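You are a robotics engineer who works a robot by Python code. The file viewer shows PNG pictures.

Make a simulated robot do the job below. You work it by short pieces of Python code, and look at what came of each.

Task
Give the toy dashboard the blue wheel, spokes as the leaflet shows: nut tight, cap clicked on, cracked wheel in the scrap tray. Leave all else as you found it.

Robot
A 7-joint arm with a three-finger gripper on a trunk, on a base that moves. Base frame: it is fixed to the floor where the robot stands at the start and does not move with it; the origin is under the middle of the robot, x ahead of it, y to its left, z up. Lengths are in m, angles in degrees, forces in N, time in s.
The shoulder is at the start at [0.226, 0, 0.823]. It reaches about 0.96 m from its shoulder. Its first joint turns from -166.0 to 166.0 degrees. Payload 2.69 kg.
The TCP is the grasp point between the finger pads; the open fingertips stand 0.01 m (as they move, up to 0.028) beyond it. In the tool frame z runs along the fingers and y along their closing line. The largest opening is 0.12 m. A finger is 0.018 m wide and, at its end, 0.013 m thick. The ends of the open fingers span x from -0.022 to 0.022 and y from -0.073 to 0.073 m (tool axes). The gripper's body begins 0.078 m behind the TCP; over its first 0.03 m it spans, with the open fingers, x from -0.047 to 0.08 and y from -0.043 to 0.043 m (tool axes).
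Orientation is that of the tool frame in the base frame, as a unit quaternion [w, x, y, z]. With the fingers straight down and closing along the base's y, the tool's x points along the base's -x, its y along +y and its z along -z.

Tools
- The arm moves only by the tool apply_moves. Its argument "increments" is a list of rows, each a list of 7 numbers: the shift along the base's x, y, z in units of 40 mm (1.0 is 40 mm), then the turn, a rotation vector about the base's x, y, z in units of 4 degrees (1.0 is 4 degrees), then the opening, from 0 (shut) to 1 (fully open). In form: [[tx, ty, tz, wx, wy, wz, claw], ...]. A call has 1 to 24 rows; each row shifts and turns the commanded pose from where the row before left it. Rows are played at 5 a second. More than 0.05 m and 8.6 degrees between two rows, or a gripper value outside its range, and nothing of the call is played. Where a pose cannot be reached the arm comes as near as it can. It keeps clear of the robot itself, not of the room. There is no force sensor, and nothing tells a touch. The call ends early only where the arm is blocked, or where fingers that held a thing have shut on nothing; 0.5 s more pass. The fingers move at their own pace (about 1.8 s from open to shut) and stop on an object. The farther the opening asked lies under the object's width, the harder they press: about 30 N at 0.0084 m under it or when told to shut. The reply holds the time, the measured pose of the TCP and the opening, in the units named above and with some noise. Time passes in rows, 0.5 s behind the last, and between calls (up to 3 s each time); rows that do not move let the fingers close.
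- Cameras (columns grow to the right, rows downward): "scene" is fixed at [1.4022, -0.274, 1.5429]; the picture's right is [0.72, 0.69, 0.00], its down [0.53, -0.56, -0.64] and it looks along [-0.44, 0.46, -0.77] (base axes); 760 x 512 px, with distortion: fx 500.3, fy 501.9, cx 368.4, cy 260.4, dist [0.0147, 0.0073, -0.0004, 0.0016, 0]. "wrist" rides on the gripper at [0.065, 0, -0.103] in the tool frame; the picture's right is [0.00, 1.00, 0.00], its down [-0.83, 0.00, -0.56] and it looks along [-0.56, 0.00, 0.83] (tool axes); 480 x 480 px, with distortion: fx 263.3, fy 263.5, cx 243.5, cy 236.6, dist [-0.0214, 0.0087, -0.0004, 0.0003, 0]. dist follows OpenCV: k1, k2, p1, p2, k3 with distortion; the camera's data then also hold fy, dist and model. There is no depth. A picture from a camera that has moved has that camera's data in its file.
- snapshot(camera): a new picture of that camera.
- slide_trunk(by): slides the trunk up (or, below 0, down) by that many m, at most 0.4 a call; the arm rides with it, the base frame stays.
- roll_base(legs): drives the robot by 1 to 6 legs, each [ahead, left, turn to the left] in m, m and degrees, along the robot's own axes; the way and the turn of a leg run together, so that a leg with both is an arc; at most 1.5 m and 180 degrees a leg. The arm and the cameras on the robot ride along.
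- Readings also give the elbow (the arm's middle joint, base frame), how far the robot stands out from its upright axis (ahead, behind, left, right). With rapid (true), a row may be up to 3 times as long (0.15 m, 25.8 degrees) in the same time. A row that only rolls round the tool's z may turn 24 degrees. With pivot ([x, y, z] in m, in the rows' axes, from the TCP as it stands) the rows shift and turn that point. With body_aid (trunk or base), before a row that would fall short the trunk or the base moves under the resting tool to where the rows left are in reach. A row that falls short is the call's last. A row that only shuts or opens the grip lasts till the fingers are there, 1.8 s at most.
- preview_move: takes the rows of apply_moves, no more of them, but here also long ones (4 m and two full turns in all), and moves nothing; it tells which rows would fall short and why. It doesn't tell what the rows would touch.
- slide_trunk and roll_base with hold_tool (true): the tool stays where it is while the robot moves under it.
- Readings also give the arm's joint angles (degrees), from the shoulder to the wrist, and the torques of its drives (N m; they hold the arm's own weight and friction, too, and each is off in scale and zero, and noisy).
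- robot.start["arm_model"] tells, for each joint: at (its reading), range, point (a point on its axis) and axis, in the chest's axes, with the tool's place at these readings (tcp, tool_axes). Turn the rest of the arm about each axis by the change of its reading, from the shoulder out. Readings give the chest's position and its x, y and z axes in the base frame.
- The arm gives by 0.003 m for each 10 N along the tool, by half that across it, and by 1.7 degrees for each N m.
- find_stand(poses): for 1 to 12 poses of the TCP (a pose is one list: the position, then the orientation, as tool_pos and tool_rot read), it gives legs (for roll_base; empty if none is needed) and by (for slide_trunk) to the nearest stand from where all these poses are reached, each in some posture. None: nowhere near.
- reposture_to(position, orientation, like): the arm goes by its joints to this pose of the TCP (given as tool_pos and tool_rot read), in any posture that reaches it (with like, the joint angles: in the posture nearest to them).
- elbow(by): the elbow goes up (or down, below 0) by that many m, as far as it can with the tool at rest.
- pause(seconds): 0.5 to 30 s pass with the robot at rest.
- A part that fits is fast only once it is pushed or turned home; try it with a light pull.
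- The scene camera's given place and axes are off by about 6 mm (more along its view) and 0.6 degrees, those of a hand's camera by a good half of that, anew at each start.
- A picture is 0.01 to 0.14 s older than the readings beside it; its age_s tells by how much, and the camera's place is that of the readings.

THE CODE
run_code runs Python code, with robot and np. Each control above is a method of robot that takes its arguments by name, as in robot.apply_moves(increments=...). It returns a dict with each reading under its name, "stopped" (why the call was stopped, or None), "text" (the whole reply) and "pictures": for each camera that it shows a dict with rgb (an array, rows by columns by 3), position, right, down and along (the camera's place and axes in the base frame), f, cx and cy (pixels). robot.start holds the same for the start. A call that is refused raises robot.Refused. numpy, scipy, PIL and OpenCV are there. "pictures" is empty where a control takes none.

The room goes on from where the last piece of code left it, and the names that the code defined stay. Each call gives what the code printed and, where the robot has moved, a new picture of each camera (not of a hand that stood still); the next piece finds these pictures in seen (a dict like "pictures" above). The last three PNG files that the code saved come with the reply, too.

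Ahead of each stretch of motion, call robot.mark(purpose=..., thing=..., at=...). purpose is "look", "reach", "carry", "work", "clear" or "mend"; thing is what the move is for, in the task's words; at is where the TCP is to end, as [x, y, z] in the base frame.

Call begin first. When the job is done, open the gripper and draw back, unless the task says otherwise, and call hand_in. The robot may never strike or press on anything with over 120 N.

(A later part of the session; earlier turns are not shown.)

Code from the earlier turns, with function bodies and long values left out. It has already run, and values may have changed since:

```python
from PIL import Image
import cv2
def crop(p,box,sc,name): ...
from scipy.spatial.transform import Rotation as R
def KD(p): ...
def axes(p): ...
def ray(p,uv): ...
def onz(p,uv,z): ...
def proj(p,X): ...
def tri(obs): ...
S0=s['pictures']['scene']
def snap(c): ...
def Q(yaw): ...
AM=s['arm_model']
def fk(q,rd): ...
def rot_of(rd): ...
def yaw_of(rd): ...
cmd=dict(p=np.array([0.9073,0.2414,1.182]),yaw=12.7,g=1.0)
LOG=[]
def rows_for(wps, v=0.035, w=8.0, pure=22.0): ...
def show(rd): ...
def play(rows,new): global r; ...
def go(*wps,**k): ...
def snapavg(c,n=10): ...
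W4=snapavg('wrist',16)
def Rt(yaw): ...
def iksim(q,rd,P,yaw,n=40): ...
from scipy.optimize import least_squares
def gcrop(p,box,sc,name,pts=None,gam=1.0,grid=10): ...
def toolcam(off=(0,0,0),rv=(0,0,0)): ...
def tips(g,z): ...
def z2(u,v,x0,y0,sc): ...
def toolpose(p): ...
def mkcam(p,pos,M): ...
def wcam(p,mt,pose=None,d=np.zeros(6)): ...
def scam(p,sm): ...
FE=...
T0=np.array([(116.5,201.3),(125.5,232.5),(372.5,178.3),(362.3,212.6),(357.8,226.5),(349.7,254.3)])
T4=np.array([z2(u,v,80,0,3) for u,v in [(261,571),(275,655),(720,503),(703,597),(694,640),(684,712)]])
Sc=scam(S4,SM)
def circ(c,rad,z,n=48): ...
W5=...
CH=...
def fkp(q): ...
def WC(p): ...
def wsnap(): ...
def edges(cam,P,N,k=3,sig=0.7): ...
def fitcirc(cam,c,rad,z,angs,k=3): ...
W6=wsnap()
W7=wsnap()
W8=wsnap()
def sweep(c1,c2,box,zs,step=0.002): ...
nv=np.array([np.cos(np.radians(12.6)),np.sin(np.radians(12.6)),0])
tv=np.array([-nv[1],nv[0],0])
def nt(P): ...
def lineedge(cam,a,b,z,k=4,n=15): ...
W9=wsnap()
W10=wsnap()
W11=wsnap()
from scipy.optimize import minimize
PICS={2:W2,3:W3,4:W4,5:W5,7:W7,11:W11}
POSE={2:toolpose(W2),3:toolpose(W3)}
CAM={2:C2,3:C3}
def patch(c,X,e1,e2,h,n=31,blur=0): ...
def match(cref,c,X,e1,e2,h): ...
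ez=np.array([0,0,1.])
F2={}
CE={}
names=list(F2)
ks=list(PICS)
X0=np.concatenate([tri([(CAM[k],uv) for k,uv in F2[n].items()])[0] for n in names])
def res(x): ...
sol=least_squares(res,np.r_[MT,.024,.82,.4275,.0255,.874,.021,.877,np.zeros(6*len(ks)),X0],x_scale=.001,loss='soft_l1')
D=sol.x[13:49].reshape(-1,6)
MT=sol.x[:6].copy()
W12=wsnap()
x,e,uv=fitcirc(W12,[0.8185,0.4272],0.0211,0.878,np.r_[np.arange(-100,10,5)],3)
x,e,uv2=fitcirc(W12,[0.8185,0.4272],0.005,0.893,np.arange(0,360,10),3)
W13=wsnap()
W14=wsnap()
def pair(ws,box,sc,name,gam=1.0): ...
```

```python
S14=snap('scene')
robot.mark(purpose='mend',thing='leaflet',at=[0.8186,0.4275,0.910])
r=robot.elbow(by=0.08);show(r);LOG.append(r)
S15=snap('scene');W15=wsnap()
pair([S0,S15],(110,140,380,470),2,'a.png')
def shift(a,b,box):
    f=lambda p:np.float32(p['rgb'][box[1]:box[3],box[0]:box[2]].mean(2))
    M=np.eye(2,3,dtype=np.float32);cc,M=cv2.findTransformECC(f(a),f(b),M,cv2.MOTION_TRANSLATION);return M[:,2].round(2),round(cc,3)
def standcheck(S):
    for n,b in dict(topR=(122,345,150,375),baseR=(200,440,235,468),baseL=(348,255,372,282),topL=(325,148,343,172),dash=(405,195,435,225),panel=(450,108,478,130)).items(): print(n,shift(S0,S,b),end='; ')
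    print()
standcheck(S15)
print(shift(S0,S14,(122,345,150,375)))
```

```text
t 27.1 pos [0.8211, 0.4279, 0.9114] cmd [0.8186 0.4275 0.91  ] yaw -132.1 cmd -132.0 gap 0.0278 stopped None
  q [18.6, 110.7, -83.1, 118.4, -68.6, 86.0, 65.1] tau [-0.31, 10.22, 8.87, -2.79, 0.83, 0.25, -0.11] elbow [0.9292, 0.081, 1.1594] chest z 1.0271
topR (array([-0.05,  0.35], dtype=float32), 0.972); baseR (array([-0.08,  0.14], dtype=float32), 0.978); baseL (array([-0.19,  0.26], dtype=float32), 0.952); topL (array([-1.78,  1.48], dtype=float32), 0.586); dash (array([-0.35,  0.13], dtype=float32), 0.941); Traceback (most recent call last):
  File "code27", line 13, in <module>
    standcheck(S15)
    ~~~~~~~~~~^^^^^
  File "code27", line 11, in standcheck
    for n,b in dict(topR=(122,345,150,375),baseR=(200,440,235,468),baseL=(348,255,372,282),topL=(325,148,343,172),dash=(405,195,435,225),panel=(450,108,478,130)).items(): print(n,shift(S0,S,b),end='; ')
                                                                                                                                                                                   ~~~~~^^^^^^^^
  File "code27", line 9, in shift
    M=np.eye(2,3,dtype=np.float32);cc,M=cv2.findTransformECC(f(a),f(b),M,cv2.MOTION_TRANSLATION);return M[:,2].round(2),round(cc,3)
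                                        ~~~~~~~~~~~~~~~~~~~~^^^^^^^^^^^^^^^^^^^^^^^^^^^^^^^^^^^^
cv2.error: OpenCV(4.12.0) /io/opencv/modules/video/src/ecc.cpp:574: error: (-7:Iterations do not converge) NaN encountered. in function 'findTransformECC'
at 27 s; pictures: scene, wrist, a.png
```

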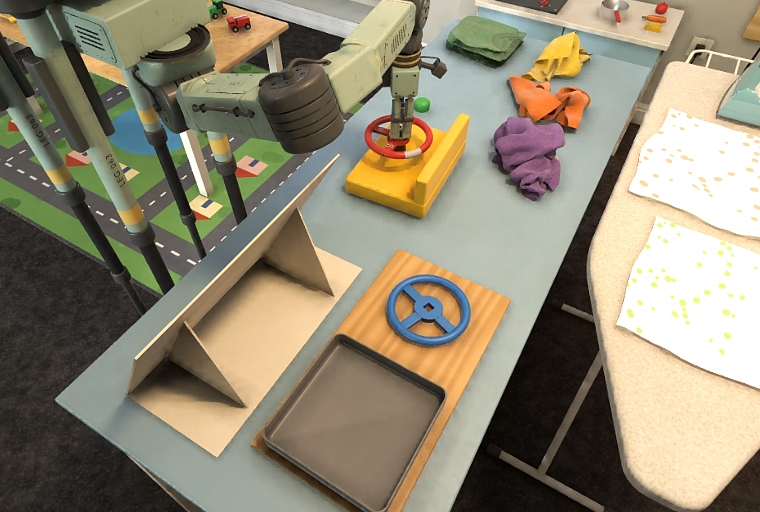

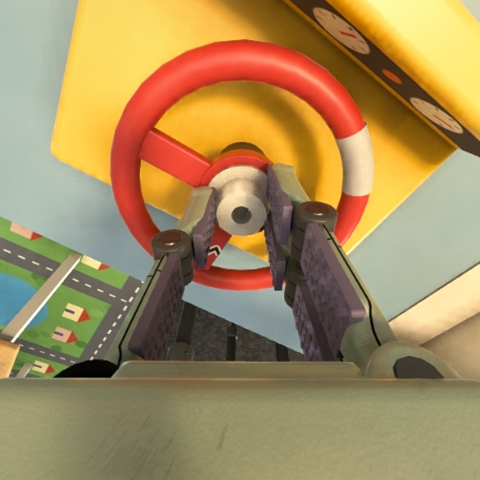

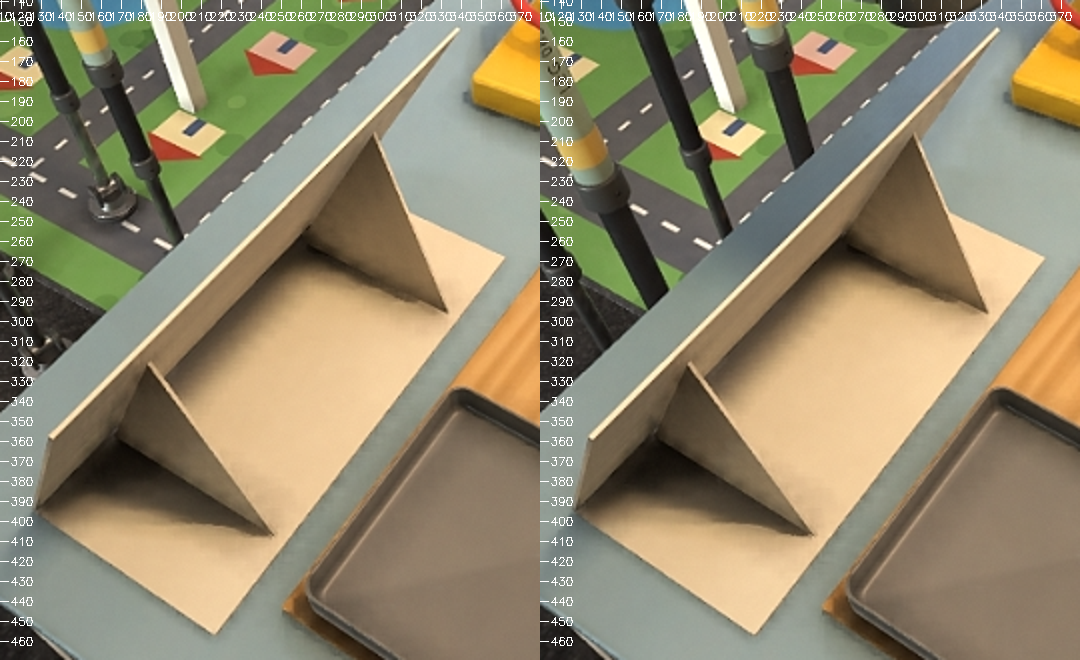

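```python
AX=np.array(AM['axis']);AX/=np.linalg.norm(AX,axis=1)[:,None];PT=np.array(AM['point']);LO,HI=np.array(AM['range']).T
TA=np.array(AM['tool_axes']).T
def fkj(q,ch=None):
    ch=ch or CH;Rm=np.array(ch['chest axes']).T.copy();t=np.array(ch['chest position'],float).copy();pts=[];ax=[]
    Rs=R.from_rotvec(AX*np.radians(np.array(q)-AM['at'])[:,None]).as_matrix()
    for i in range(7):
        pts.append(Rm@PT[i]+t);ax.append(Rm@AX[i]);t=Rm@(PT[i]-Rs[i]@PT[i])+t;Rm=Rm@Rs[i]
    P=Rm@np.array(AM['tcp'])+t;pts=np.array(pts);ax=np.array(ax)
    J=np.r_[np.cross(ax,P-pts).T,ax.T]
    return np.r_[pts,[P]],Rm@TA,J,ax
def hrel(p): return p[3,2]-(p[1,2]+p[5,2])/2
def track(q,Pt,Mt,ch=None,cap=None):
    q=np.array(q,float)
    for it in range(12):
        p,M,J,ax=fkj(q,ch);e=np.r_[Pt-p[-1],R.from_matrix(Mt@M.T).as_rotvec()]
        dq=np.linalg.pinv(J)@e
        if cap is not None and hrel(p)>cap+1e-4:
            n=np.linalg.svd(J)[2][-1];dh=sum(np.cross(ax[i],p[3]-p[i])[2]*n[i] for i in range(3))
            dq+=n*np.clip((cap-hrel(p))/dh,-.05,.05)
        q+=np.degrees(dq)
        if np.abs(dq).max()<1e-4:break
    return q
def simrows(q,rows,ch=None,cap=None,sub=3):
    p,M,_,_=fkj(q,ch);P=p[-1];out=[]
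    for a in rows:
        for k in range(sub):
            P=P+np.array(a[:3])*.04/sub;M=R.from_rotvec(np.radians(np.array(a[3:6])*4/sub)).as_matrix()@M
            q=track(q,P,M,ch,cap);out.append(q)
    return out
sv=dict(cmd)
def test(q0,c0,wps,q1):
    cmd.update(p=np.array(c0[0]),yaw=c0[1]);rows,_=rows_for(wps);cmd.update(sv)
    print('real',np.array(q1),round(hrel(fkj(q1)[0]),4))
    for cap in(None,.056):
        q=simrows(q0,rows,cap=cap)[-1];print('  ',cap,q.round(1),round(hrel(fkj(q)[0]),4))
test(W6['q'],([0.8198,0.4275,0.908],15),[([0.8198,0.4275,0.922],15,0.0,0.004)],W7['q'])
test(W7['q'],([0.8198,0.4275,0.922],15),[([0.8198,0.4275,0.945],15,0.0),([0.75,0.56,0.935],-45,0.0),([0.71,0.635,0.895],-77,0.0),([0.70,0.655,0.845],-93,0.0)],W8['q'])
test(W8['q'],([0.70,0.655,0.845],-93),[([0.70,0.655,0.811],-100,0.0)],W9['q'])
test(W10['q'],([0.70,0.655,0.8095],-100),[([0.70,0.655,0.85],-100,0.5),([0.73,0.60,0.93],-148,0.48),([0.82,0.4275,0.945],-220,0.45)],W11['q'])
test(W11['q'],([0.82,0.4275,0.945],-220),[([0.8188,0.427,0.9093],-220,0.36,0.012)],W12['q'])
test(W13['q'],([0.8186,0.4275,0.91],-220),[(None,-132,0)],W14['q'])
print(hrel(fkj(W4['q'])[0]),hrel(fkj(W5['q'])[0]))
```

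```text
real [ 18.3 108.5 -80.3 117.6 -69.3  89.7 -81.3] 0.0547
   None [ 18.3 108.5 -80.5 117.6 -69.3  89.7 -81.3] 0.0549
   0.056 [ 18.3 108.5 -80.5 117.6 -69.3  89.7 -81.3] 0.0549
real [-25.2 104.4 -98.4  83.3 -74.5  83.5  32.2] 0.0577
   None [ -27.6  113.  -109.3   83.1  -63.9   75.3   29.2] 0.1035
   0.056 [-25.3 104.1 -98.1  83.1 -74.9  84.   32.5] 0.056
real [ -25.5  102.3 -101.    84.1  -76.4   80.4   39.8] 0.0604
   None [ -25.5  102.3 -101.    83.9  -76.3   80.5   39.7] 0.0605
   0.056 [ -25.3  101.5 -100.1   83.9  -77.2   81.3   39.9] 0.056
real [ 18.5 110.1 -78.  116.3 -67.   91.1 152.8] 0.0543
   None [ 21.1 131.9 -90.3 116.2 -51.4  72.6 141.5] 0.1633
   0.056 [ 18.5 110.5 -78.  116.2 -66.6  91.1 152.7] 0.056
real [ 18.4 108.2 -82.1 118.7 -70.3  88.  153.9] 0.059
   None [ 18.3 107.9 -81.8 118.7 -70.7  88.1 154. ] 0.0571
   0.056 [ 18.3 107.7 -81.7 118.7 -70.8  88.3 154.1] 0.056
real [ 16.5  98.8 -76.6 118.5 -76.   97.2  68.9] 0.0042
   None [ 16.5  98.7 -76.4 118.5 -75.8  97.6  68.7] 0.003
   0.056 [ 16.4  98.3 -76.2 118.5 -76.   97.9  68.7] 0.0011
0.0530814023166144 0.055480463620448894
at 27 s; pictures: none, as the robot has not moved
```

```python
def xy(n,t,z): return n*nv+t*tv+z*ez
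lt=nt([0.935,0.1465,1.044]);print(lt,nt([0.7888,0.1084,.78]))
A_,B_=np.meshgrid(np.linspace(0,1,30),np.linspace(0,1,42));A_=A_.ravel();B_=B_.ravel()
LEAF=np.array([xy(0.793+a*(lt[0]-0.793),lt[1]-b*.41,0.78+a*.264) for a,b in zip(A_,B_)])
g1=onz(Sc,(333,295),.783);print('gusset foot',nt(g1))
LEAF=np.r_[LEAF,[xy(nt(g1)[0]+a*(0.915-nt(g1)[0]),nt(g1)[1],.783+a*.21) for a in np.linspace(0,1,20)]]
def segd(a,b,P):
    u=np.clip((P-a)@(b-a)/((b-a)@(b-a)),0,1);return np.linalg.norm(P-a-u[:,None]*(b-a),axis=1).min()
def clear(q,ch=None):
    p,M,_,_=fkj(q,ch);T=p[-1]
    return np.array([segd(p[1],p[3],LEAF)-.05,min(segd(p[3],p[4],LEAF),segd(p[4],p[5],LEAF))-.05,segd(p[5],T-.1*M[:,2],LEAF)-.055,segd(T-.1*M[:,2],T+M@[.075,0,-.115],LEAF)-.03])
def ikq(P,M,seed,h,ch=None):
    q=np.array(seed,float);p,M0,_,_=fkj(q,ch);rv=R.from_matrix(M@M0.T).as_rotvec()
    for u in np.linspace(0,1,25)[1:]: q=track(q,p[-1]+(P-p[-1])*u,R.from_rotvec(rv*u).as_matrix()@M0,ch,h)
    return q
for z in(.80,.81): print([nt(onz(Sc,uv,z)) for uv in [(338,331),(449,389),(385,520),(259,435)]])
print('blue',nt([1.1317,0.1655,.8]))
qL=[-100,110,80,116,67,91,0]
for al in(0,20,30,40):
  for az in (90,70):
    d=np.cos(np.radians(az))*nv+np.sin(np.radians(az))*tv
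    M=R.from_rotvec(np.cross(ez,d)*np.radians(al)).as_matrix()@Rt(12.6+az-90)
    P=xy(1.138,-.318,.803)+.066*d-.022*M[:,2]
    q=ikq(P,M,qL,.055);print(al,az,q.round(0),round(hrel(fkj(q)[0]),3),clear(q))
qa=ikq(np.array([.8186,.4275,.96]),Rt(-132),r['joint angles'],.055);print(qa)
for qm in ([-44,122,0,42,0,80,40],[-44,122,0,36,0,86,40]):
    qb=ikq(np.array([.8186,.4275,.96]),Rt(-132),[-106,111,77,115,66,92,40],.055)
    print('qb',qb.round(1),fkj(qm)[0][-1])
    for a,b in((qa,np.array(qm)),(np.array(qm),qb)):
        for u in(.25,.5,.75):
            q=a+(b-a)*u;p,M,_,_=fkj(q);print('  ',p[-1],M[:,2],p[3],clear(q).min().round(3))
```

```text
[ 0.9444 -0.061   1.044 ] [ 0.7934 -0.0663  0.78  ]
gusset foot [ 0.9734 -0.1438  0.783 ]
[array([ 1.0307, -0.212 ,  0.8   ]), array([ 1.2399, -0.2091,  0.8   ]), array([ 1.2471, -0.4245,  0.8   ]), array([ 1.0292, -0.4234,  0.8   ])]
[array([ 1.0344, -0.2169,  0.81  ]), array([ 1.2409, -0.214 ,  0.81  ]), array([ 1.248 , -0.4265,  0.81  ]), array([ 1.033 , -0.4254,  0.81  ])]
blue [ 1.1405 -0.0854  0.8   ]
0 90 [-22.  95.  90.  85.  85.  90. 117.] 0.013 [0.0595 0.0287 0.1386 0.1246]
0 70 [ -18.  102.  100.   79.   76.   83. -218.] 0.052 [0.0513 0.0329 0.1612 0.1471]
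20 90 [-33.  87.  85.  91.  82.  79. 123.] -0.023 [0.1102 0.0594 0.1386 0.1104]
20 70 [ -26.  101.  102.   77.   58.   72. -205.] 0.055 [0.0874 0.0637 0.1865 0.1431]
30 90 [-38.  82.  83.  93.  80.  74. 128.] -0.045 [0.1248 0.0758 0.1394 0.0998]
30 70 [ -28.  100.  103.   75.   48.   69. -196.] 0.055 [0.0987 0.0776 0.1855 0.1436]
40 90 [-42.  76.  81.  94.  77.  70. 133.] -0.067 [0.1335 0.0966 0.1363 0.0916]
40 70 [ -30.   98.  106.   72.   36.   68. -187.] 0.055 [0.1046 0.0899 0.1847 0.145 ]
[ 18.1998 110.7687 -76.3439 115.1377 -65.4579  92.8157  64.7952]
qb [-106.5  111.4   76.7  115.1   65.1   92.3  -46.9] [0.7068 0.2559 1.6879]
   [0.6772 0.5194 1.1584] [-0.3828  0.2861 -0.8784] [0.9048 0.1675 1.1891] 0.093
   [0.5499 0.4702 1.3858] [-0.8371  0.2251 -0.4986] [0.8629 0.2357 1.2125] 0.141
   [0.5526 0.332  1.5825] [-0.969  -0.2465  0.0195] [0.8093 0.2868 1.2323] 0.192
   [0.8379 0.1436 1.5832] [ 0.1608 -0.9868  0.0193] [0.6937 0.3619 1.2331] 0.243
   [0.9664 0.1962 1.3866] [ 0.542  -0.6765 -0.4985] [0.6252 0.3902 1.2141] 0.244
   [0.9608 0.3337 1.1589] [ 0.4167 -0.2345 -0.8783] [0.5458 0.4009 1.1916] 0.238
qb [-106.5  111.4   76.7  115.1   65.1   92.3  -46.9] [0.7257 0.2847 1.6722]
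   [0.6867 0.5194 1.1613] [-0.3787  0.2791 -0.8824] [0.9048 0.1675 1.1891] 0.093
   [0.5687 0.474  1.3879] [-0.8337  0.222  -0.5056] [0.8629 0.2357 1.2125] 0.141
   [0.5771 0.3461 1.5783] [-0.9692 -0.2457  0.0159] [0.8093 0.2868 1.2323] 0.192
   [0.841  0.1717 1.5791] [ 0.1616 -0.9867  0.0158] [0.6937 0.3619 1.2331] 0.243
   [0.9624 0.2149 1.3888] [ 0.538  -0.6745 -0.5055] [0.6252 0.3902 1.2141] 0.244
   [0.957  0.3424 1.1619] [ 0.4087 -0.2335 -0.8823] [0.5458 0.4009 1.1916] 0.244
at 27 s; pictures: none, as the robot has not moved
```

```python
qb[6]=158
DASH=np.array([xy(n,t,.895) for n in np.linspace(.81,1.03,12) for t in np.linspace(.1,.39,15)])
def pathchk(a,b,pr=False):
    a=np.array(a,float);b=np.array(b,float);Pa=fkj(a)[0][-1];Pb=fkj(b)[0][-1];dev=0;cl=9;cd=9;zm=9;ln=0;pv=Pa
    for u in np.linspace(0,1,21):
        q=a+(b-a)*u;p,M,_,_=fkj(q);dev=max(dev,segd(Pa,Pb,p[-1:]));cl=min(cl,clear(q).min());cd=min(cd,segd(p[1],p[3],DASH)-.06);zm=min(zm,p[-1,2]);ln+=np.linalg.norm(p[-1]-pv);pv=p[-1]
    return np.array([dev,cl,cd,zm,ln])
for j2,j4 in((80,70),(80,85),(85,70),(85,85),(85,100),(90,85)):
    qm=[-44,j2,0,j4,0,112,111];p,M,_,_=fkj(qm);print(j2,j4,p[-1],p[3],pathchk(qa,qm),pathchk(qm,qb))
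```

```text
80 70 [0.7781 0.3645 1.3268] [0.7905 0.3835 0.9999] [0.1826 0.0345 0.045  0.96   0.6185] [0.1838 0.1712 0.045  0.96   0.6219]
80 85 [0.7321 0.2944 1.3098] [0.7905 0.3835 0.9999] [0.184  0.0345 0.045  0.96   0.6164] [0.1852 0.1712 0.045  0.96   0.6196]
85 70 [0.7631 0.3417 1.3552] [0.791  0.3844 1.0314] [0.1845 0.0415 0.0758 0.96   0.6389] [0.1858 0.1777 0.0758 0.96   0.6422]
85 85 [0.7181 0.2731 1.3309] [0.791  0.3844 1.0314] [0.1867 0.0415 0.0758 0.96   0.6366] [0.188  0.1777 0.0758 0.96   0.6398]
85 100 [0.678  0.212  1.2863] [0.791  0.3844 1.0314] [0.1864 0.0415 0.0758 0.96   0.6301] [0.1877 0.1549 0.0758 0.96   0.6331]
90 85 [0.7031 0.2502 1.3497] [0.7901 0.3829 1.0629] [0.1897 0.0486 0.1004 0.96   0.6582] [0.1911 0.1774 0.1004 0.96   0.6613]
at 27 s; pictures: none, as the robot has not moved
```

```python
def quat(M):
    x,y,z,w=R.from_matrix(M).as_quat();return [float(w),float(x),float(y),float(z)]
def repost(q):
    global r
    p,M,_,_=fkj(q);r=robot.reposture_to(position=[float(a) for a in p[-1]],orientation=quat(M),like=[float(a) for a in q]);LOG.append(r);print(r['text'])
    if r['stopped']: raise RuntimeError('stopped')
robot.mark(purpose='mend',thing='nut',at=[0.8186,0.4275,0.97])
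go((None,None,0.38))
go(([0.8186,0.4275,0.98],None,0.38))
W16=wsnap()
qb=ikq(np.array([.8186,.4275,.97]),Rt(22),qb,.05);print(qb)
qm=np.array([-44,92,0,88,0,108,111.])
c1,c2=pathchk(r['joint angles'],qm),pathchk(qm,qb);print(c1,c2)
if c1[0]<.197 and c2[0]<.197 and c1[1]>.045:
    repost(qm)
    if np.abs(np.array(r['joint angles'])-qm).max()<8:
        repost(qb);cmd.update(p=np.array([.8186,.4275,.97]),yaw=22.)
```

```text
t 27.6 pos [0.8197, 0.4269, 0.9111] cmd [0.8186 0.4275 0.91  ] yaw -132.1 cmd -132.0 gap 0.0454 stopped None
  q [18.7, 110.7, -83.2, 118.7, -68.7, 85.8, 65.3] tau [-0.48, 10.43, 10.45, -4.36, 0.13, -0.01, -0.12] elbow [0.9308, 0.0813, 1.1583] chest z 1.0273
t 28.5 pos [0.819, 0.4261, 0.9814] cmd [0.8186 0.4275 0.98  ] yaw -132.1 cmd -132.0 gap 0.0454 stopped None
  q [18.4, 111.9, -73.9, 113.9, -63.5, 94.7, 64.6] tau [-0.91, 10.27, 10.01, -4.6, 0.02, -0.1, -0.05] elbow [0.9264, 0.0826, 1.1759] chest z 1.0272
[-106.2481  110.9232   75.0878  114.3549   64.8111   94.1087  158.9339]
[0.1915 0.0567 0.1096 0.9816 0.6619] [0.1943 0.1779 0.1096 0.97   0.6745]
time: 35.5
tool_pos: [0.6861, 0.2242, 1.3626]
tool_rot: [-0.062, 0.368, 0.719, -0.586]
finger_gap: 0.0454
joint angles: [-77.2, 101.9, 33.0, 88.3, 156.3, -115.0, -32.9]
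joint torques: [-0.67, 12.31, -5.66, -2.37, -0.65, 1.46, -0.09]
elbow: [0.6124, 0.4285, 1.1303]
trunk travel left (down, up): [-0.605, 0.008]
robot x, y, heading: [0.3738, 0.0323, 12.6]
stands out: [0.567, 0.306, 0.395, 0.306]
chest position: [0.4961, 0.0601, 1.0275]
chest axes: [[0.9754, 0.2206, 0.0], [-0.2206, 0.9754, 0.0001], [0.0, -0.0001, 1.0]]
at 36 s; pictures: scene, wrist
```

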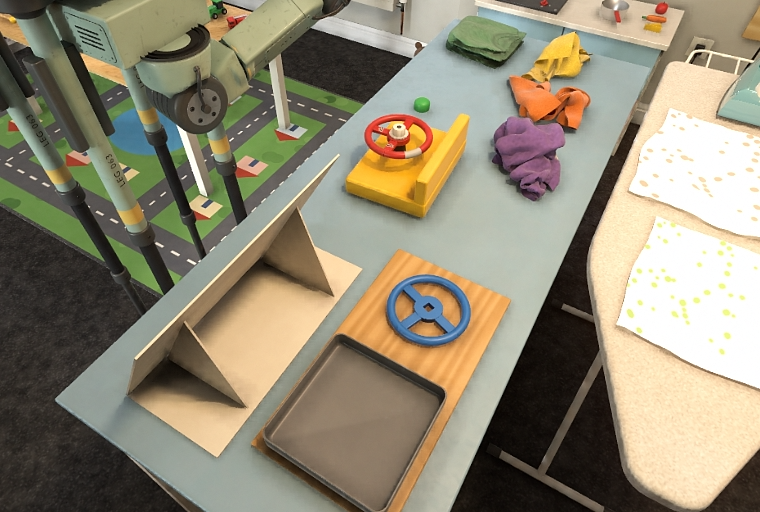

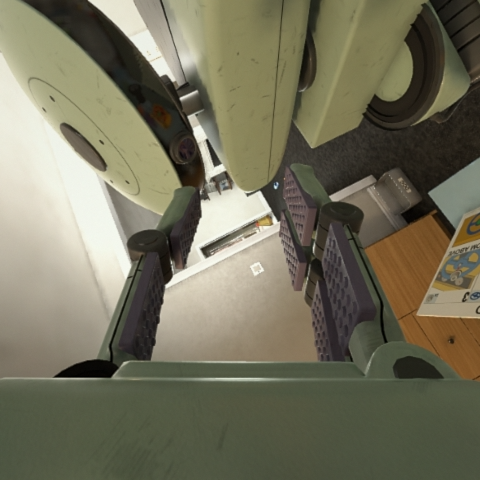

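```python
qn=np.array(r['joint angles'])
for z in (0.97,1.05):
  q1=ikq(np.array([.8186,.4275,z]),Rt(22),qb,.05);q2=q1.copy();q2[4]-=180;q2[5]*=-1
  for q in(q1,q2):
    print(q.round(0),pathchk(qn,q))
    if z==0.97:
      for u in(.2,.4,.6,.8):
        p,M,_,_=fkj(qn+(q-qn)*u);print('    ',p[-1],M[:,2])
# by rows
p,M,_,_=fkj(qn)
for yw in range(0,360,45):
    rv=R.from_matrix(Rt(yw)@M.T).as_rotvec();row=[*((np.array([.8186,.4275,.97])-p[-1])/.04),*(np.degrees(rv)/4),.38]
    qs=simrows(qn,[np.array(row)/20]*20,cap=None,sub=2)
    print(yw,np.degrees(np.linalg.norm(rv)).round(),qs[-1].round(0),robot.preview_move(increments=[[float(a) for a in row]])['text'][:200])
```

```text
[-106.  111.   75.  114.   65.   94.  159.] [0.3864 0.2337 0.1876 0.97   1.1615]
     [0.7702 0.192  1.5035] [-0.2314 -0.8785  0.4179]
     [0.9406 0.2734 1.5369] [ 0.4375 -0.5246  0.7303]
     [1.0686 0.4002 1.3823] [ 0.9602 -0.0127  0.2791]
     [1.0228 0.4664 1.1279] [ 0.7904  0.2197 -0.5719]
[-106.  111.   75.  114. -115.  -94.  159.] [0.3657 0.2437 0.1876 0.9702 1.0961]
     [0.6131 0.3194 1.4709] [-0.899  -0.337   0.2797]
     [0.6739 0.4938 1.5036] [-0.6953  0.4122  0.5888]
     [0.7921 0.6272 1.3677] [-0.2144  0.9524  0.2168]
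     [0.8474 0.6065 1.1267] [ 0.0454  0.8151 -0.5775]
[-106.  116.   68.  107.   58.  101.  161.] [0.3902 0.2437 0.1876 1.05   1.137 ]
[-106.  116.   68.  107. -122. -101.  161.] [0.3583 0.2437 0.1876 1.0502 1.0341]
0 88.0 [ -84.   71.   44.  114.  271. -139.   -9.] would fall short: row 1 (row 1: joint 5, 6 at its end (1 is at the shoulder); short by 0.442 m and 84.0 degrees; another posture of the arm reaches the last pose; with body_aid the robot looks for a p
45 117.0 [ -98.   91.   63.  114.  257. -114.  -51.] would fall short: row 1 (row 1: joint 5, 6 at its end (1 is at the shoulder); short by 0.439 m and 112.0 degrees; another posture of the arm reaches the last pose; with body_aid the robot looks for a 
90 151.0 [-107.  113.   76.  114.  243.  -92.  -88.] would fall short: row 1 (row 1: joint 5, 6 at its end (1 is at the shoulder); short by 0.432 m and 142.0 degrees; another posture of the arm reaches the last pose; with body_aid the robot looks for a 
135 172.0 [ -65.   60.   23.  114.  111. -201.   43.] would fall short: row 1 (row 1: joint 5, 6 at its end (1 is at the shoulder); short by 0.419 m and 156.0 degrees; another posture of the arm reaches the last pose; with body_aid the robot looks for a 
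180 137.0 [ -52.   57.    9.  114.  141. -192.   22.] would fall short: row 1 (row 1: joint 5, 6 at its end (1 is at the shoulder); short by 0.435 m and 129.0 degrees; another posture of the arm reaches the last pose; with body_aid the robot looks for a 
225 104.0 [ -45.   56.    1.  114.  173. -190.    6.] would fall short: row 1 (row 1: joint 5, 6 at its end (1 is at the shoulder); short by 0.44 m and 99.0 degrees; another posture of the arm reaches the last pose; with body_aid the robot looks for a pl
270 79.0 [ -39.   56.   -6.  114.  207. -191.   -8.] would fall short: row 1 (row 1: joint 5, 6 at its end (1 is at the shoulder); short by 0.443 m and 76.0 degrees; another posture of the arm reaches the last pose; with body_aid the robot looks for a p
315 73.0 [ -24.   59.  -22.  114.  247. -200.  -21.] would fall short: row 1 (row 1: joint 5, 6 at its end (1 is at the shoulder); short by 0.444 m and 69.0 degrees; another posture of the arm reaches the last pose; with body_aid the robot looks for a p
at 36 s; pictures: scene, wrist
```

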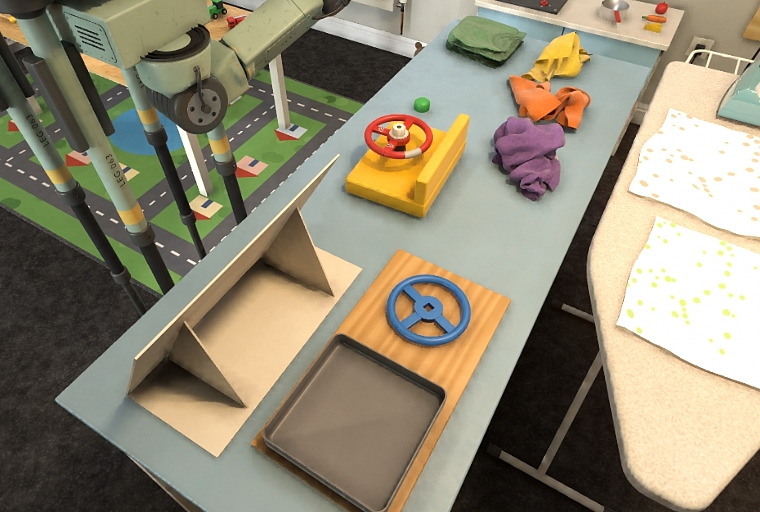

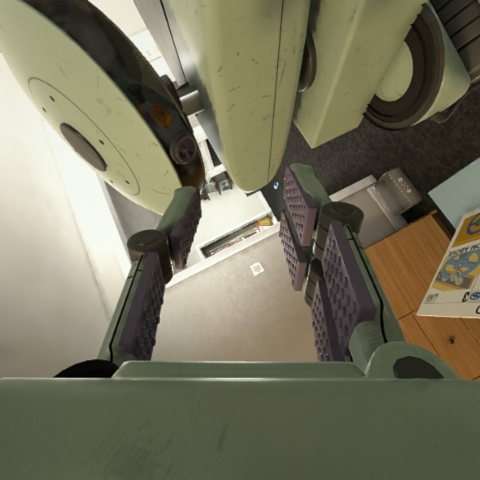

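```python
print('last path',pathchk(W16['q'],qn))
q1=qb.copy()
def pc(a,b):
    P=np.array([fkj(a+(b-a)*u)[0][-1] for u in np.linspace(0,1,11)])
    return max(segd(P[0],P[-1],p[None]) for p in P),np.linalg.norm(np.diff(P,axis=0),axis=1).sum(),P[:,2].min()
def cost(q):
    a=pc(qn,q);b=pc(q,q1)
    return a[1]+b[1]+20*max(0,a[0]-.16)+20*max(0,b[0]-.16)+20*max(0,.969-b[2])+2e-5*np.sum((q-(qn+q1)/2)[:4]**2)
for j6 in(-25,25,40):
    f=lambda x:np.r_[x,j6,90]
    so=minimize(lambda x:cost(f(x)),((qn+q1)/2)[:5],method='Nelder-Mead',options=dict(maxfev=250));q=f(so.x);p,M,_,_=fkj(q)
    print(q.round(0),p[-1],M[:,2],pathchk(qn,q),pathchk(q,q1))
```

```text
last path [0.3757 0.0732 0.1596 0.9816 1.3589]
[-139.   91.   65.  138.  110.  -25.   90.] [0.8141 0.3533 1.2895] [ 0.8182 -0.1127  0.5638] [0.0807 0.2437 0.1876 1.2895 0.3165] [0.1325 0.2441 0.2283 0.9681 0.4688]
[-134.   67.   42.  156.  126.   25.   90.] [0.7859 0.3095 1.2657] [0.8533 0.2241 0.4708] [0.0886 0.229  0.1876 1.2657 0.3345] [0.0902 0.2221 0.2283 0.9682 0.4048]
[-131.   62.   37.  159.  121.   40.   90.] [0.7773 0.3209 1.2423] [0.8466 0.3525 0.3987] [0.0953 0.2266 0.1876 1.2423 0.3836] [0.0746 0.215  0.2278 0.9684 0.361 ]
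at 36 s; pictures: none, as the robot has not moved
```

```python
Pt=np.array([.745,.475,1.02])
q1=ikq(Pt,Rt(35),qb,.05);print(q1)
robot.mark(purpose='mend',thing='nut',at=list(map(float,Pt)))
repost(q1);cmd.update(p=Pt,yaw=35.)
```

```text
[-116.4524  112.9739   70.6901  108.2325   61.7931   99.6127  159.567 ]
Traceback (most recent call last):
  File "code34", line 5, in <module>
    repost(q1);cmd.update(p=Pt,yaw=35.)
    ~~~~~~^^^^
  File "code31", line 6, in repost
    p,M,_,_=fkj(q);r=robot.reposture_to(position=[float(a) for a in p[-1]],orientation=quat(M),like=[float(a) for a in q]);LOG.append(r);print(r['text'])
                     ~~~~~~~~~~~~~~~~~~^^^^^^^^^^^^^^^^^^^^^^^^^^^^^^^^^^^^^^^^^^^^^^^^^^^^^^^^^^^^^^^^^^^^^^^^^^^^^^^^^^^
Refused: it found no way there; nothing moved
at 36 s; pictures: scene, wrist
```

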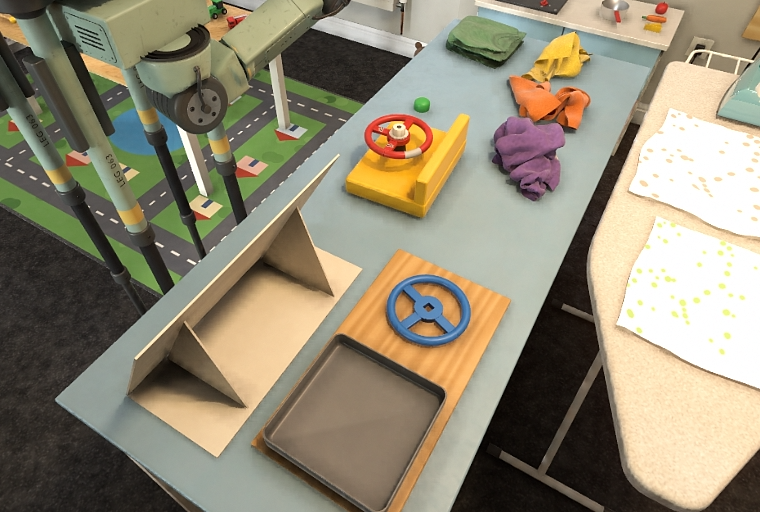

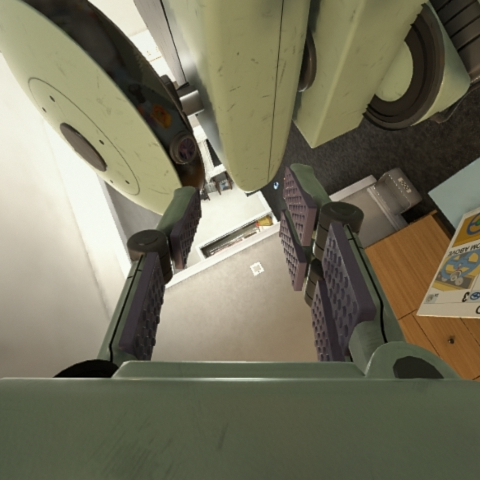

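```python
def rows_from_poses(poses,g):
    rows=[]
    for (P0,M0),(P1,M1) in zip(poses[:-1],poses[1:]):
        rows.append([*map(float,(P1-P0)/.04),*map(float,np.degrees(R.from_matrix(M1@M0.T).as_rotvec())/4),g])
    return rows
q1=ikq(np.array([.8186,.4272,.96]),Rt(24),qb,.05)
mid=np.array([-112,100,58,120,122,-10,63.]);cp=2*mid-(qn+q1)/2
def bez(u): return (1-u)**2*qn+2*u*(1-u)*cp+u*u*q1
us=np.linspace(0,1,200);ps=[fkp(bez(u)) for u in us];rw=np.array(rows_from_poses(ps,.38))
st=np.maximum(np.linalg.norm(rw[:,:3],axis=1)*.04/.045,np.linalg.norm(rw[:,3:6],axis=1)*4/8.3);cs=np.r_[0,np.cumsum(st)];N=int(np.ceil(cs[-1]));print(N)
uu=np.interp(np.linspace(0,cs[-1],N+1),cs,us);ps=[fkp(bez(u)) for u in uu];rows=rows_from_poses(ps,.38)
for q in simrows(qn,rows,cap=.056,sub=2)[5::6]: print(q.round(0),fkj(q)[0][-1])
print(robot.preview_move(increments=rows_from_poses(ps[::2]+([ps[-1]] if N%2 else []),.38))['text'])
```

```text
34
[-81.  96.  32.  97. 158. -91. -21.] [0.7074 0.1846 1.3947]
[-84.  91.  33. 105. 161. -69. -10.] [0.755  0.1763 1.4213]
[-87.  87.  35. 110. 166. -48.  -1.] [0.8155 0.1995 1.4346]
[-93.  85.  40. 115. 173. -29.   6.] [0.8785 0.2503 1.426 ]
[-102.   89.   49.  119.  179.  -12.    8.] [0.9334 0.3196 1.3881]
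[-113.  100.   60.  121.  182.    0.    8.] [0.9702 0.3927 1.3191]
[-120.  115.   70.  122.  134.    6.   55.] [0.9817 0.4523 1.2264]
[-118.  112.   71.  122.   96.   28.  104.] [0.9666 0.4854 1.1275]
[-115.  112.   73.  121.   85.   48.  123.] [0.9306 0.4892 1.042 ]
[-112.  111.   75.  119.   76.   68.  138.] [0.8831 0.4701 0.9843]
[-108.  111.   76.  116.   68.   86.  153.] [0.8339 0.4386 0.9604]
would fall short: row 11 (row 11: the arm would meet the robot's body; short by 0.068 m and 15.0 degrees; another posture of the arm reaches the last pose; with body_aid the robot looks for a place from which the rows are in reach)
at 36 s; pictures: scene, wrist
```

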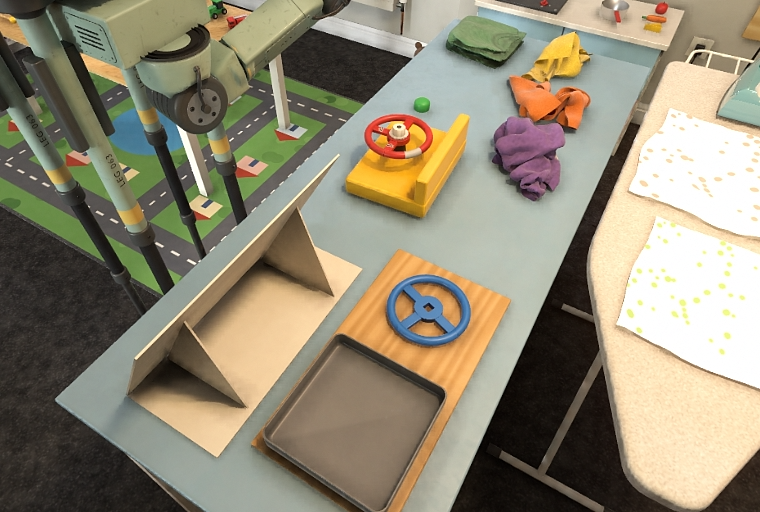

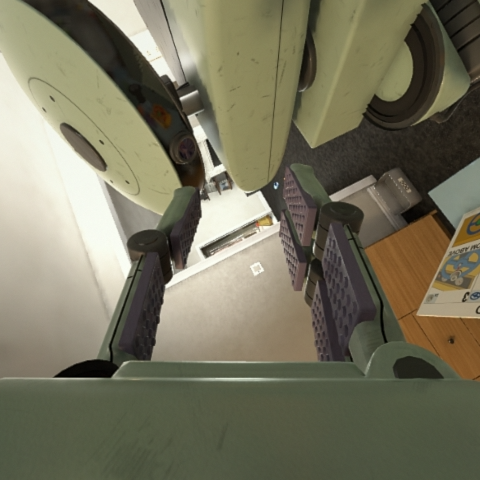

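```python
def mkpath(mid,q1):
    cp=2*np.array(mid,float)-(qn+q1)/2
    bez=lambda u:(1-u)**2*qn+2*u*(1-u)*cp+u*u*q1
    F=lambda q:(lambda a:(a[0][-1],a[1]))(fkj(q))
    us=np.linspace(0,1,100);rw=np.array(rows_from_poses([F(bez(u)) for u in us],.38))
    st=np.maximum(np.linalg.norm(rw[:,:3],axis=1)*.04/.045,np.linalg.norm(rw[:,3:6],axis=1)*4/8.3);cs=np.r_[0,np.cumsum(st)];N=int(np.ceil(cs[-1]))
    ps=[F(bez(u)) for u in np.interp(np.linspace(0,cs[-1],N+1),cs,us)];return ps
q2=q1.copy();q2[4]-=180;q2[5]*=-1
cands=[([-100,100,55,110,j5,j6,j7],q1) for j5,j6,j7 in((90,-10,63),(70,-10,63),(100,-10,30),(140,15,63),(150,25,63))]+[([-100,100,55,110,20,j6,63],q2) for j6 in(-30,-50)]
for mid,qe in cands:
    ps=mkpath(mid,qe);rows=rows_from_poses(ps,.38);qs=np.array(simrows(qn,rows,cap=.056,sub=2));N=len(rows)
    print(mid,N,'min',qs.min(0).round(),'max',qs.max(0).round(),'end',qs[-1].round(),'step',np.abs(np.diff(qs[::2],axis=0)).max().round())
    print('   ',robot.preview_move(increments=rows_from_poses(ps[::2]+([ps[-1]] if N%2 else []),.38))['text'][:120])
```

```text
[-100, 100, 55, 110, 90, -10, 63] 36 min [-111.   85.   30.   89.  140. -112.  -65.] max [-76. 118.  77. 115. 245.   0.  16.] end [-107.  112.   77.  115.  245.  -92.  -23.] step 51.0
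    would fall short: row 11, 12, 13, 14, 15, 16, 17, 18 (row 11: the arm would meet the robot's body; short by 0.028 m and 
[-100, 100, 55, 110, 70, -10, 63] 38 min [-111.   81.   28.   89.  110. -112.  -58.] max [-74. 117.  77. 115. 245.   7.  27.] end [-107.  112.   77.  115.  245.  -92.  -23.] step 37.0
    would fall short: row 12, 13, 14, 15, 16, 17, 18, 19 (row 12: the arm would meet the robot's body; short by 0.048 m and 
[-100, 100, 55, 110, 100, -10, 30] 36 min [-112.   90.   33.   89.  135. -111. -100.] max [-78. 120.  77. 115. 248.   0.  -2.] end [-107.  112.   77.  115.  245.  -92.  -23.] step 50.0
    would fall short: row 10, 11, 12, 13, 14, 15, 16, 17, 18 (row 10: the arm would meet the robot's body; short by 0.025 m 
[-100, 100, 55, 110, 140, 15, 63] 36 min [-111.   93.   33.   89.   65. -111.  -31.] max [-77. 118.  77. 115. 185.  92. 157.] end [-106.  111.   77.  115.   65.   92.  157.] step 24.0
    every row is in reach
[-100, 100, 55, 110, 150, 25, 63] 38 min [-111.   95.   33.   89.   66. -111.  -31.] max [-78. 119.  76. 115. 189.  94. 156.] end [-106.  110.   76.  115.   66.   94.  156.] step 17.0
    every row is in reach
[-100, 100, 55, 110, 20, -30, 63] 36 min [ -77.   55.  -13.   89.   99. -112.  -32.] max [-33. 101.  33. 115. 166. 169.  41.] end [-48.  55.   5. 115. 159. 169.  14.] step 26.0
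    every row is in reach
[-100, 100, 55, 110, 20, -50, 63] 38 min [-103.   77.   13.   89. -108. -112.  -32.] max [-59. 101.  70. 115. 154. -19. 153.] end [-103.  100.   70.  115. -108. -103.  153.] step 21.0
    every row is in reach
at 36 s; pictures: scene, wrist
```

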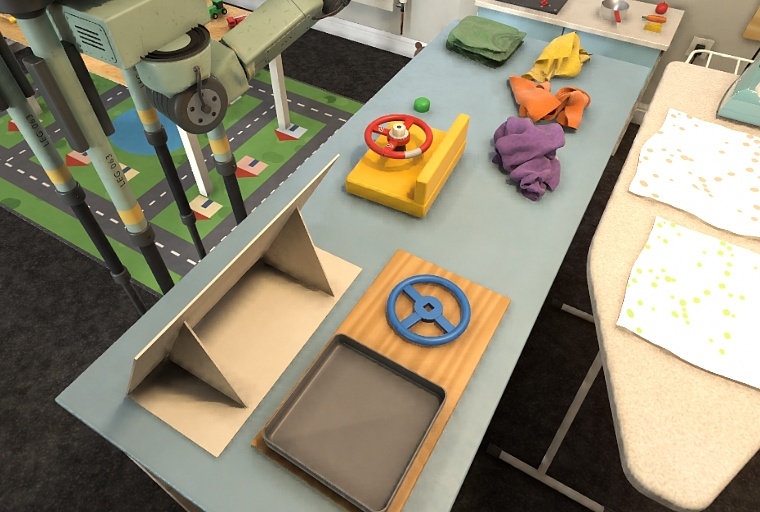

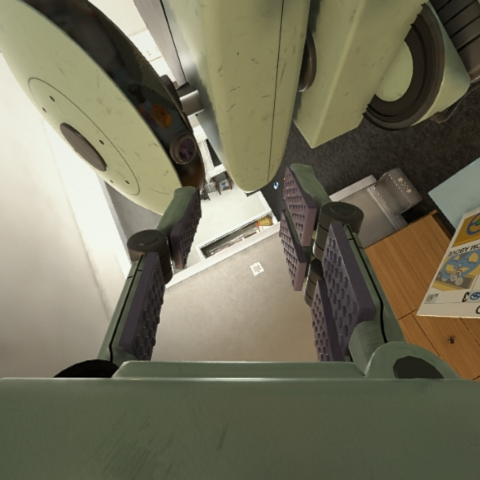

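```python
ps=mkpath([-100,100,55,110,150,25,63],q1)
pm,Mm,_,_=fkj(qm);print(pm[-1]-ps[0][0],np.degrees(R.from_matrix(Mm@ps[0][1].T).as_rotvec()))
ps[0]=(pm[-1],Mm);ps[-1]=(np.array([.8186,.4272,.96]),Rt(24));rows=rows_from_poses(ps,.38)
robot.mark(purpose='mend',thing='nut',at=[.8186,.4272,.96])
play(rows[:24],dict(p=ps[24][0]))
pv=robot.preview_move(increments=rows[24:])['text'];print(pv)
if pv.startswith('every') and r['joint angles'][2]>30:
    play(rows[24:],dict(p=ps[-1][0],yaw=24.,g=.38))
    W17=wsnap();print(fkp(W17['q']))
    x,e,uv2=fitcirc(W17,[0.8189,0.4266],0.005,0.893,np.arange(0,360,10),3);print(x,e)
    gcrop(W17,(180,110,300,230),8,'a.png',uv2,1.0)
```

```text
[0.0012 0.0004 0.    ] [ 0.1541 -0.1107  0.0594]
t 40.9 pos [0.9802, 0.5635, 1.276] cmd [0.982  0.5623 1.2772] yaw 132.9 cmd -132.0 gap 0.0454 stopped None
  q [-107.7, 109.2, 64.9, 112.9, 139.3, 39.8, 73.9] tau [-0.55, 11.28, -13.18, -5.04, 0.87, -0.78, -0.08] elbow [0.4497, 0.3869, 1.1596] chest z 1.028
every row is in reach
t 44.2 pos [0.8188, 0.4266, 0.9609] cmd [0.8186 0.4272 0.96  ] yaw 24.0 cmd 24.0 gap 0.0454 stopped None
  q [-105.6, 107.6, 74.3, 115.2, 67.5, 96.0, 155.5] tau [0.27, 11.31, -11.05, -4.04, 0.18, -0.06, -0.11] elbow [0.4632, 0.395, 1.146] chest z 1.0275
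(array([0.818 , 0.4276, 0.9613]), array([[-0.9136, -0.4067,  0.0001],
       [-0.4067,  0.9136,  0.0031],
       [-0.0013,  0.0028, -1.    ]]))
[0.8188 0.4262 0.0053] 6.382654662603644e-05
at 44 s; pictures: scene, wrist, a.png
```

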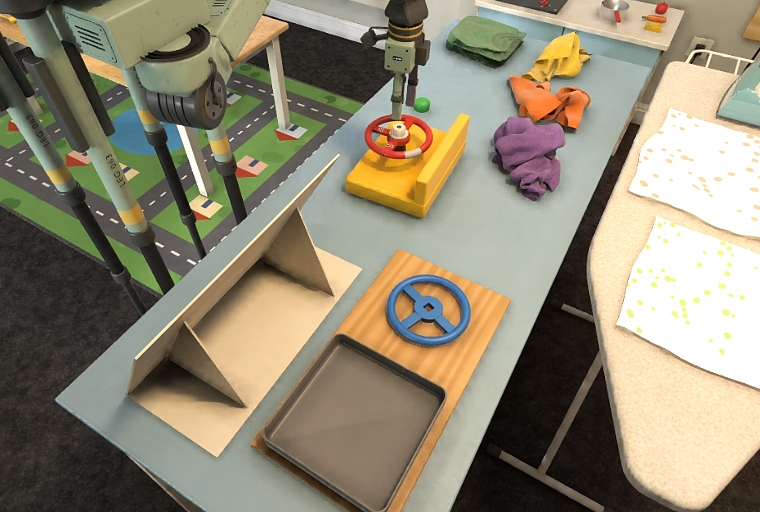

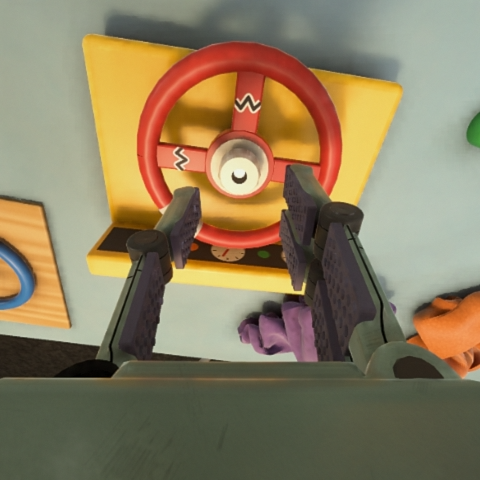

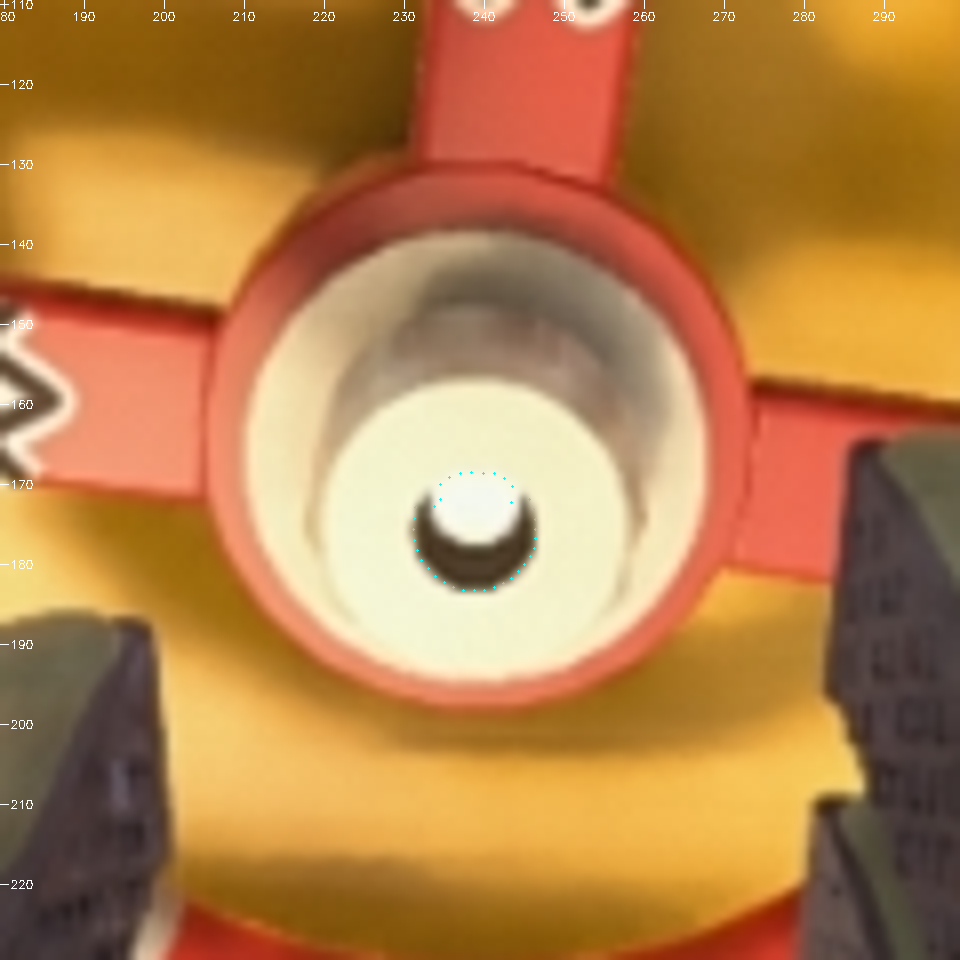

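```python
robot.mark(purpose='reach',thing='nut',at=[.8193,.426,.910])
go(([.8193,.426,.925],21,.36),([.8193,.426,.910],21,.32,.008))
print(fkp(r['joint angles'])[0])
robot.mark(purpose='work',thing='nut',at=[.8193,.426,.911])
go((None,None,0))
W18=wsnap();print(fkp(W18['q'])[0])
go((None,109,0),([.8193,.426,.911],117,0),(None,205,0))
W19=wsnap();print(fkp(W19['q'])[0])
pair([W18,W19],(195,135,290,245),7,'a.png')
S19=snap('scene');gcrop(S19,(375,100,425,153),16,'b.png')
```

```text
t 45.5 pos [0.8198, 0.4252, 0.9099] cmd [0.8193 0.426  0.91  ] yaw 20.9 cmd 21.0 gap 0.0376 stopped None
  q [-105.3, 103.6, 79.4, 118.7, 73.0, 92.7, 156.8] tau [-0.04, 11.23, -11.71, -3.41, 0.01, -0.07, -0.07] elbow [0.4635, 0.4065, 1.1216] chest z 1.0275
[0.8191 0.425  0.9092]
t 46.3 pos [0.8198, 0.4256, 0.9099] cmd [0.8193 0.426  0.91  ] yaw 20.9 cmd 21.0 gap 0.0286 stopped None
  q [-105.3, 103.6, 79.4, 118.7, 73.0, 92.7, 156.8] tau [-0.19, 10.77, -11.69, -2.74, -0.15, -0.06, -0.07] elbow [0.4635, 0.4065, 1.1216] chest z 1.0275
[0.8191 0.425  0.9092]
t 48.5 pos [0.8186, 0.4269, 0.9112] cmd [0.8193 0.426  0.911 ] yaw -154.9 cmd 205.0 gap 0.0286 stopped None
  q [-106.4, 109.4, 82.7, 118.5, 69.4, 87.3, -25.3] tau [0.8, 11.22, -12.7, -3.47, -0.3, -0.57, -0.14] elbow [0.4582, 0.3939, 1.1557] chest z 1.0284
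[0.8174 0.4263 0.9092]
at 49 s; pictures: scene, wrist, a.png, b.png
```

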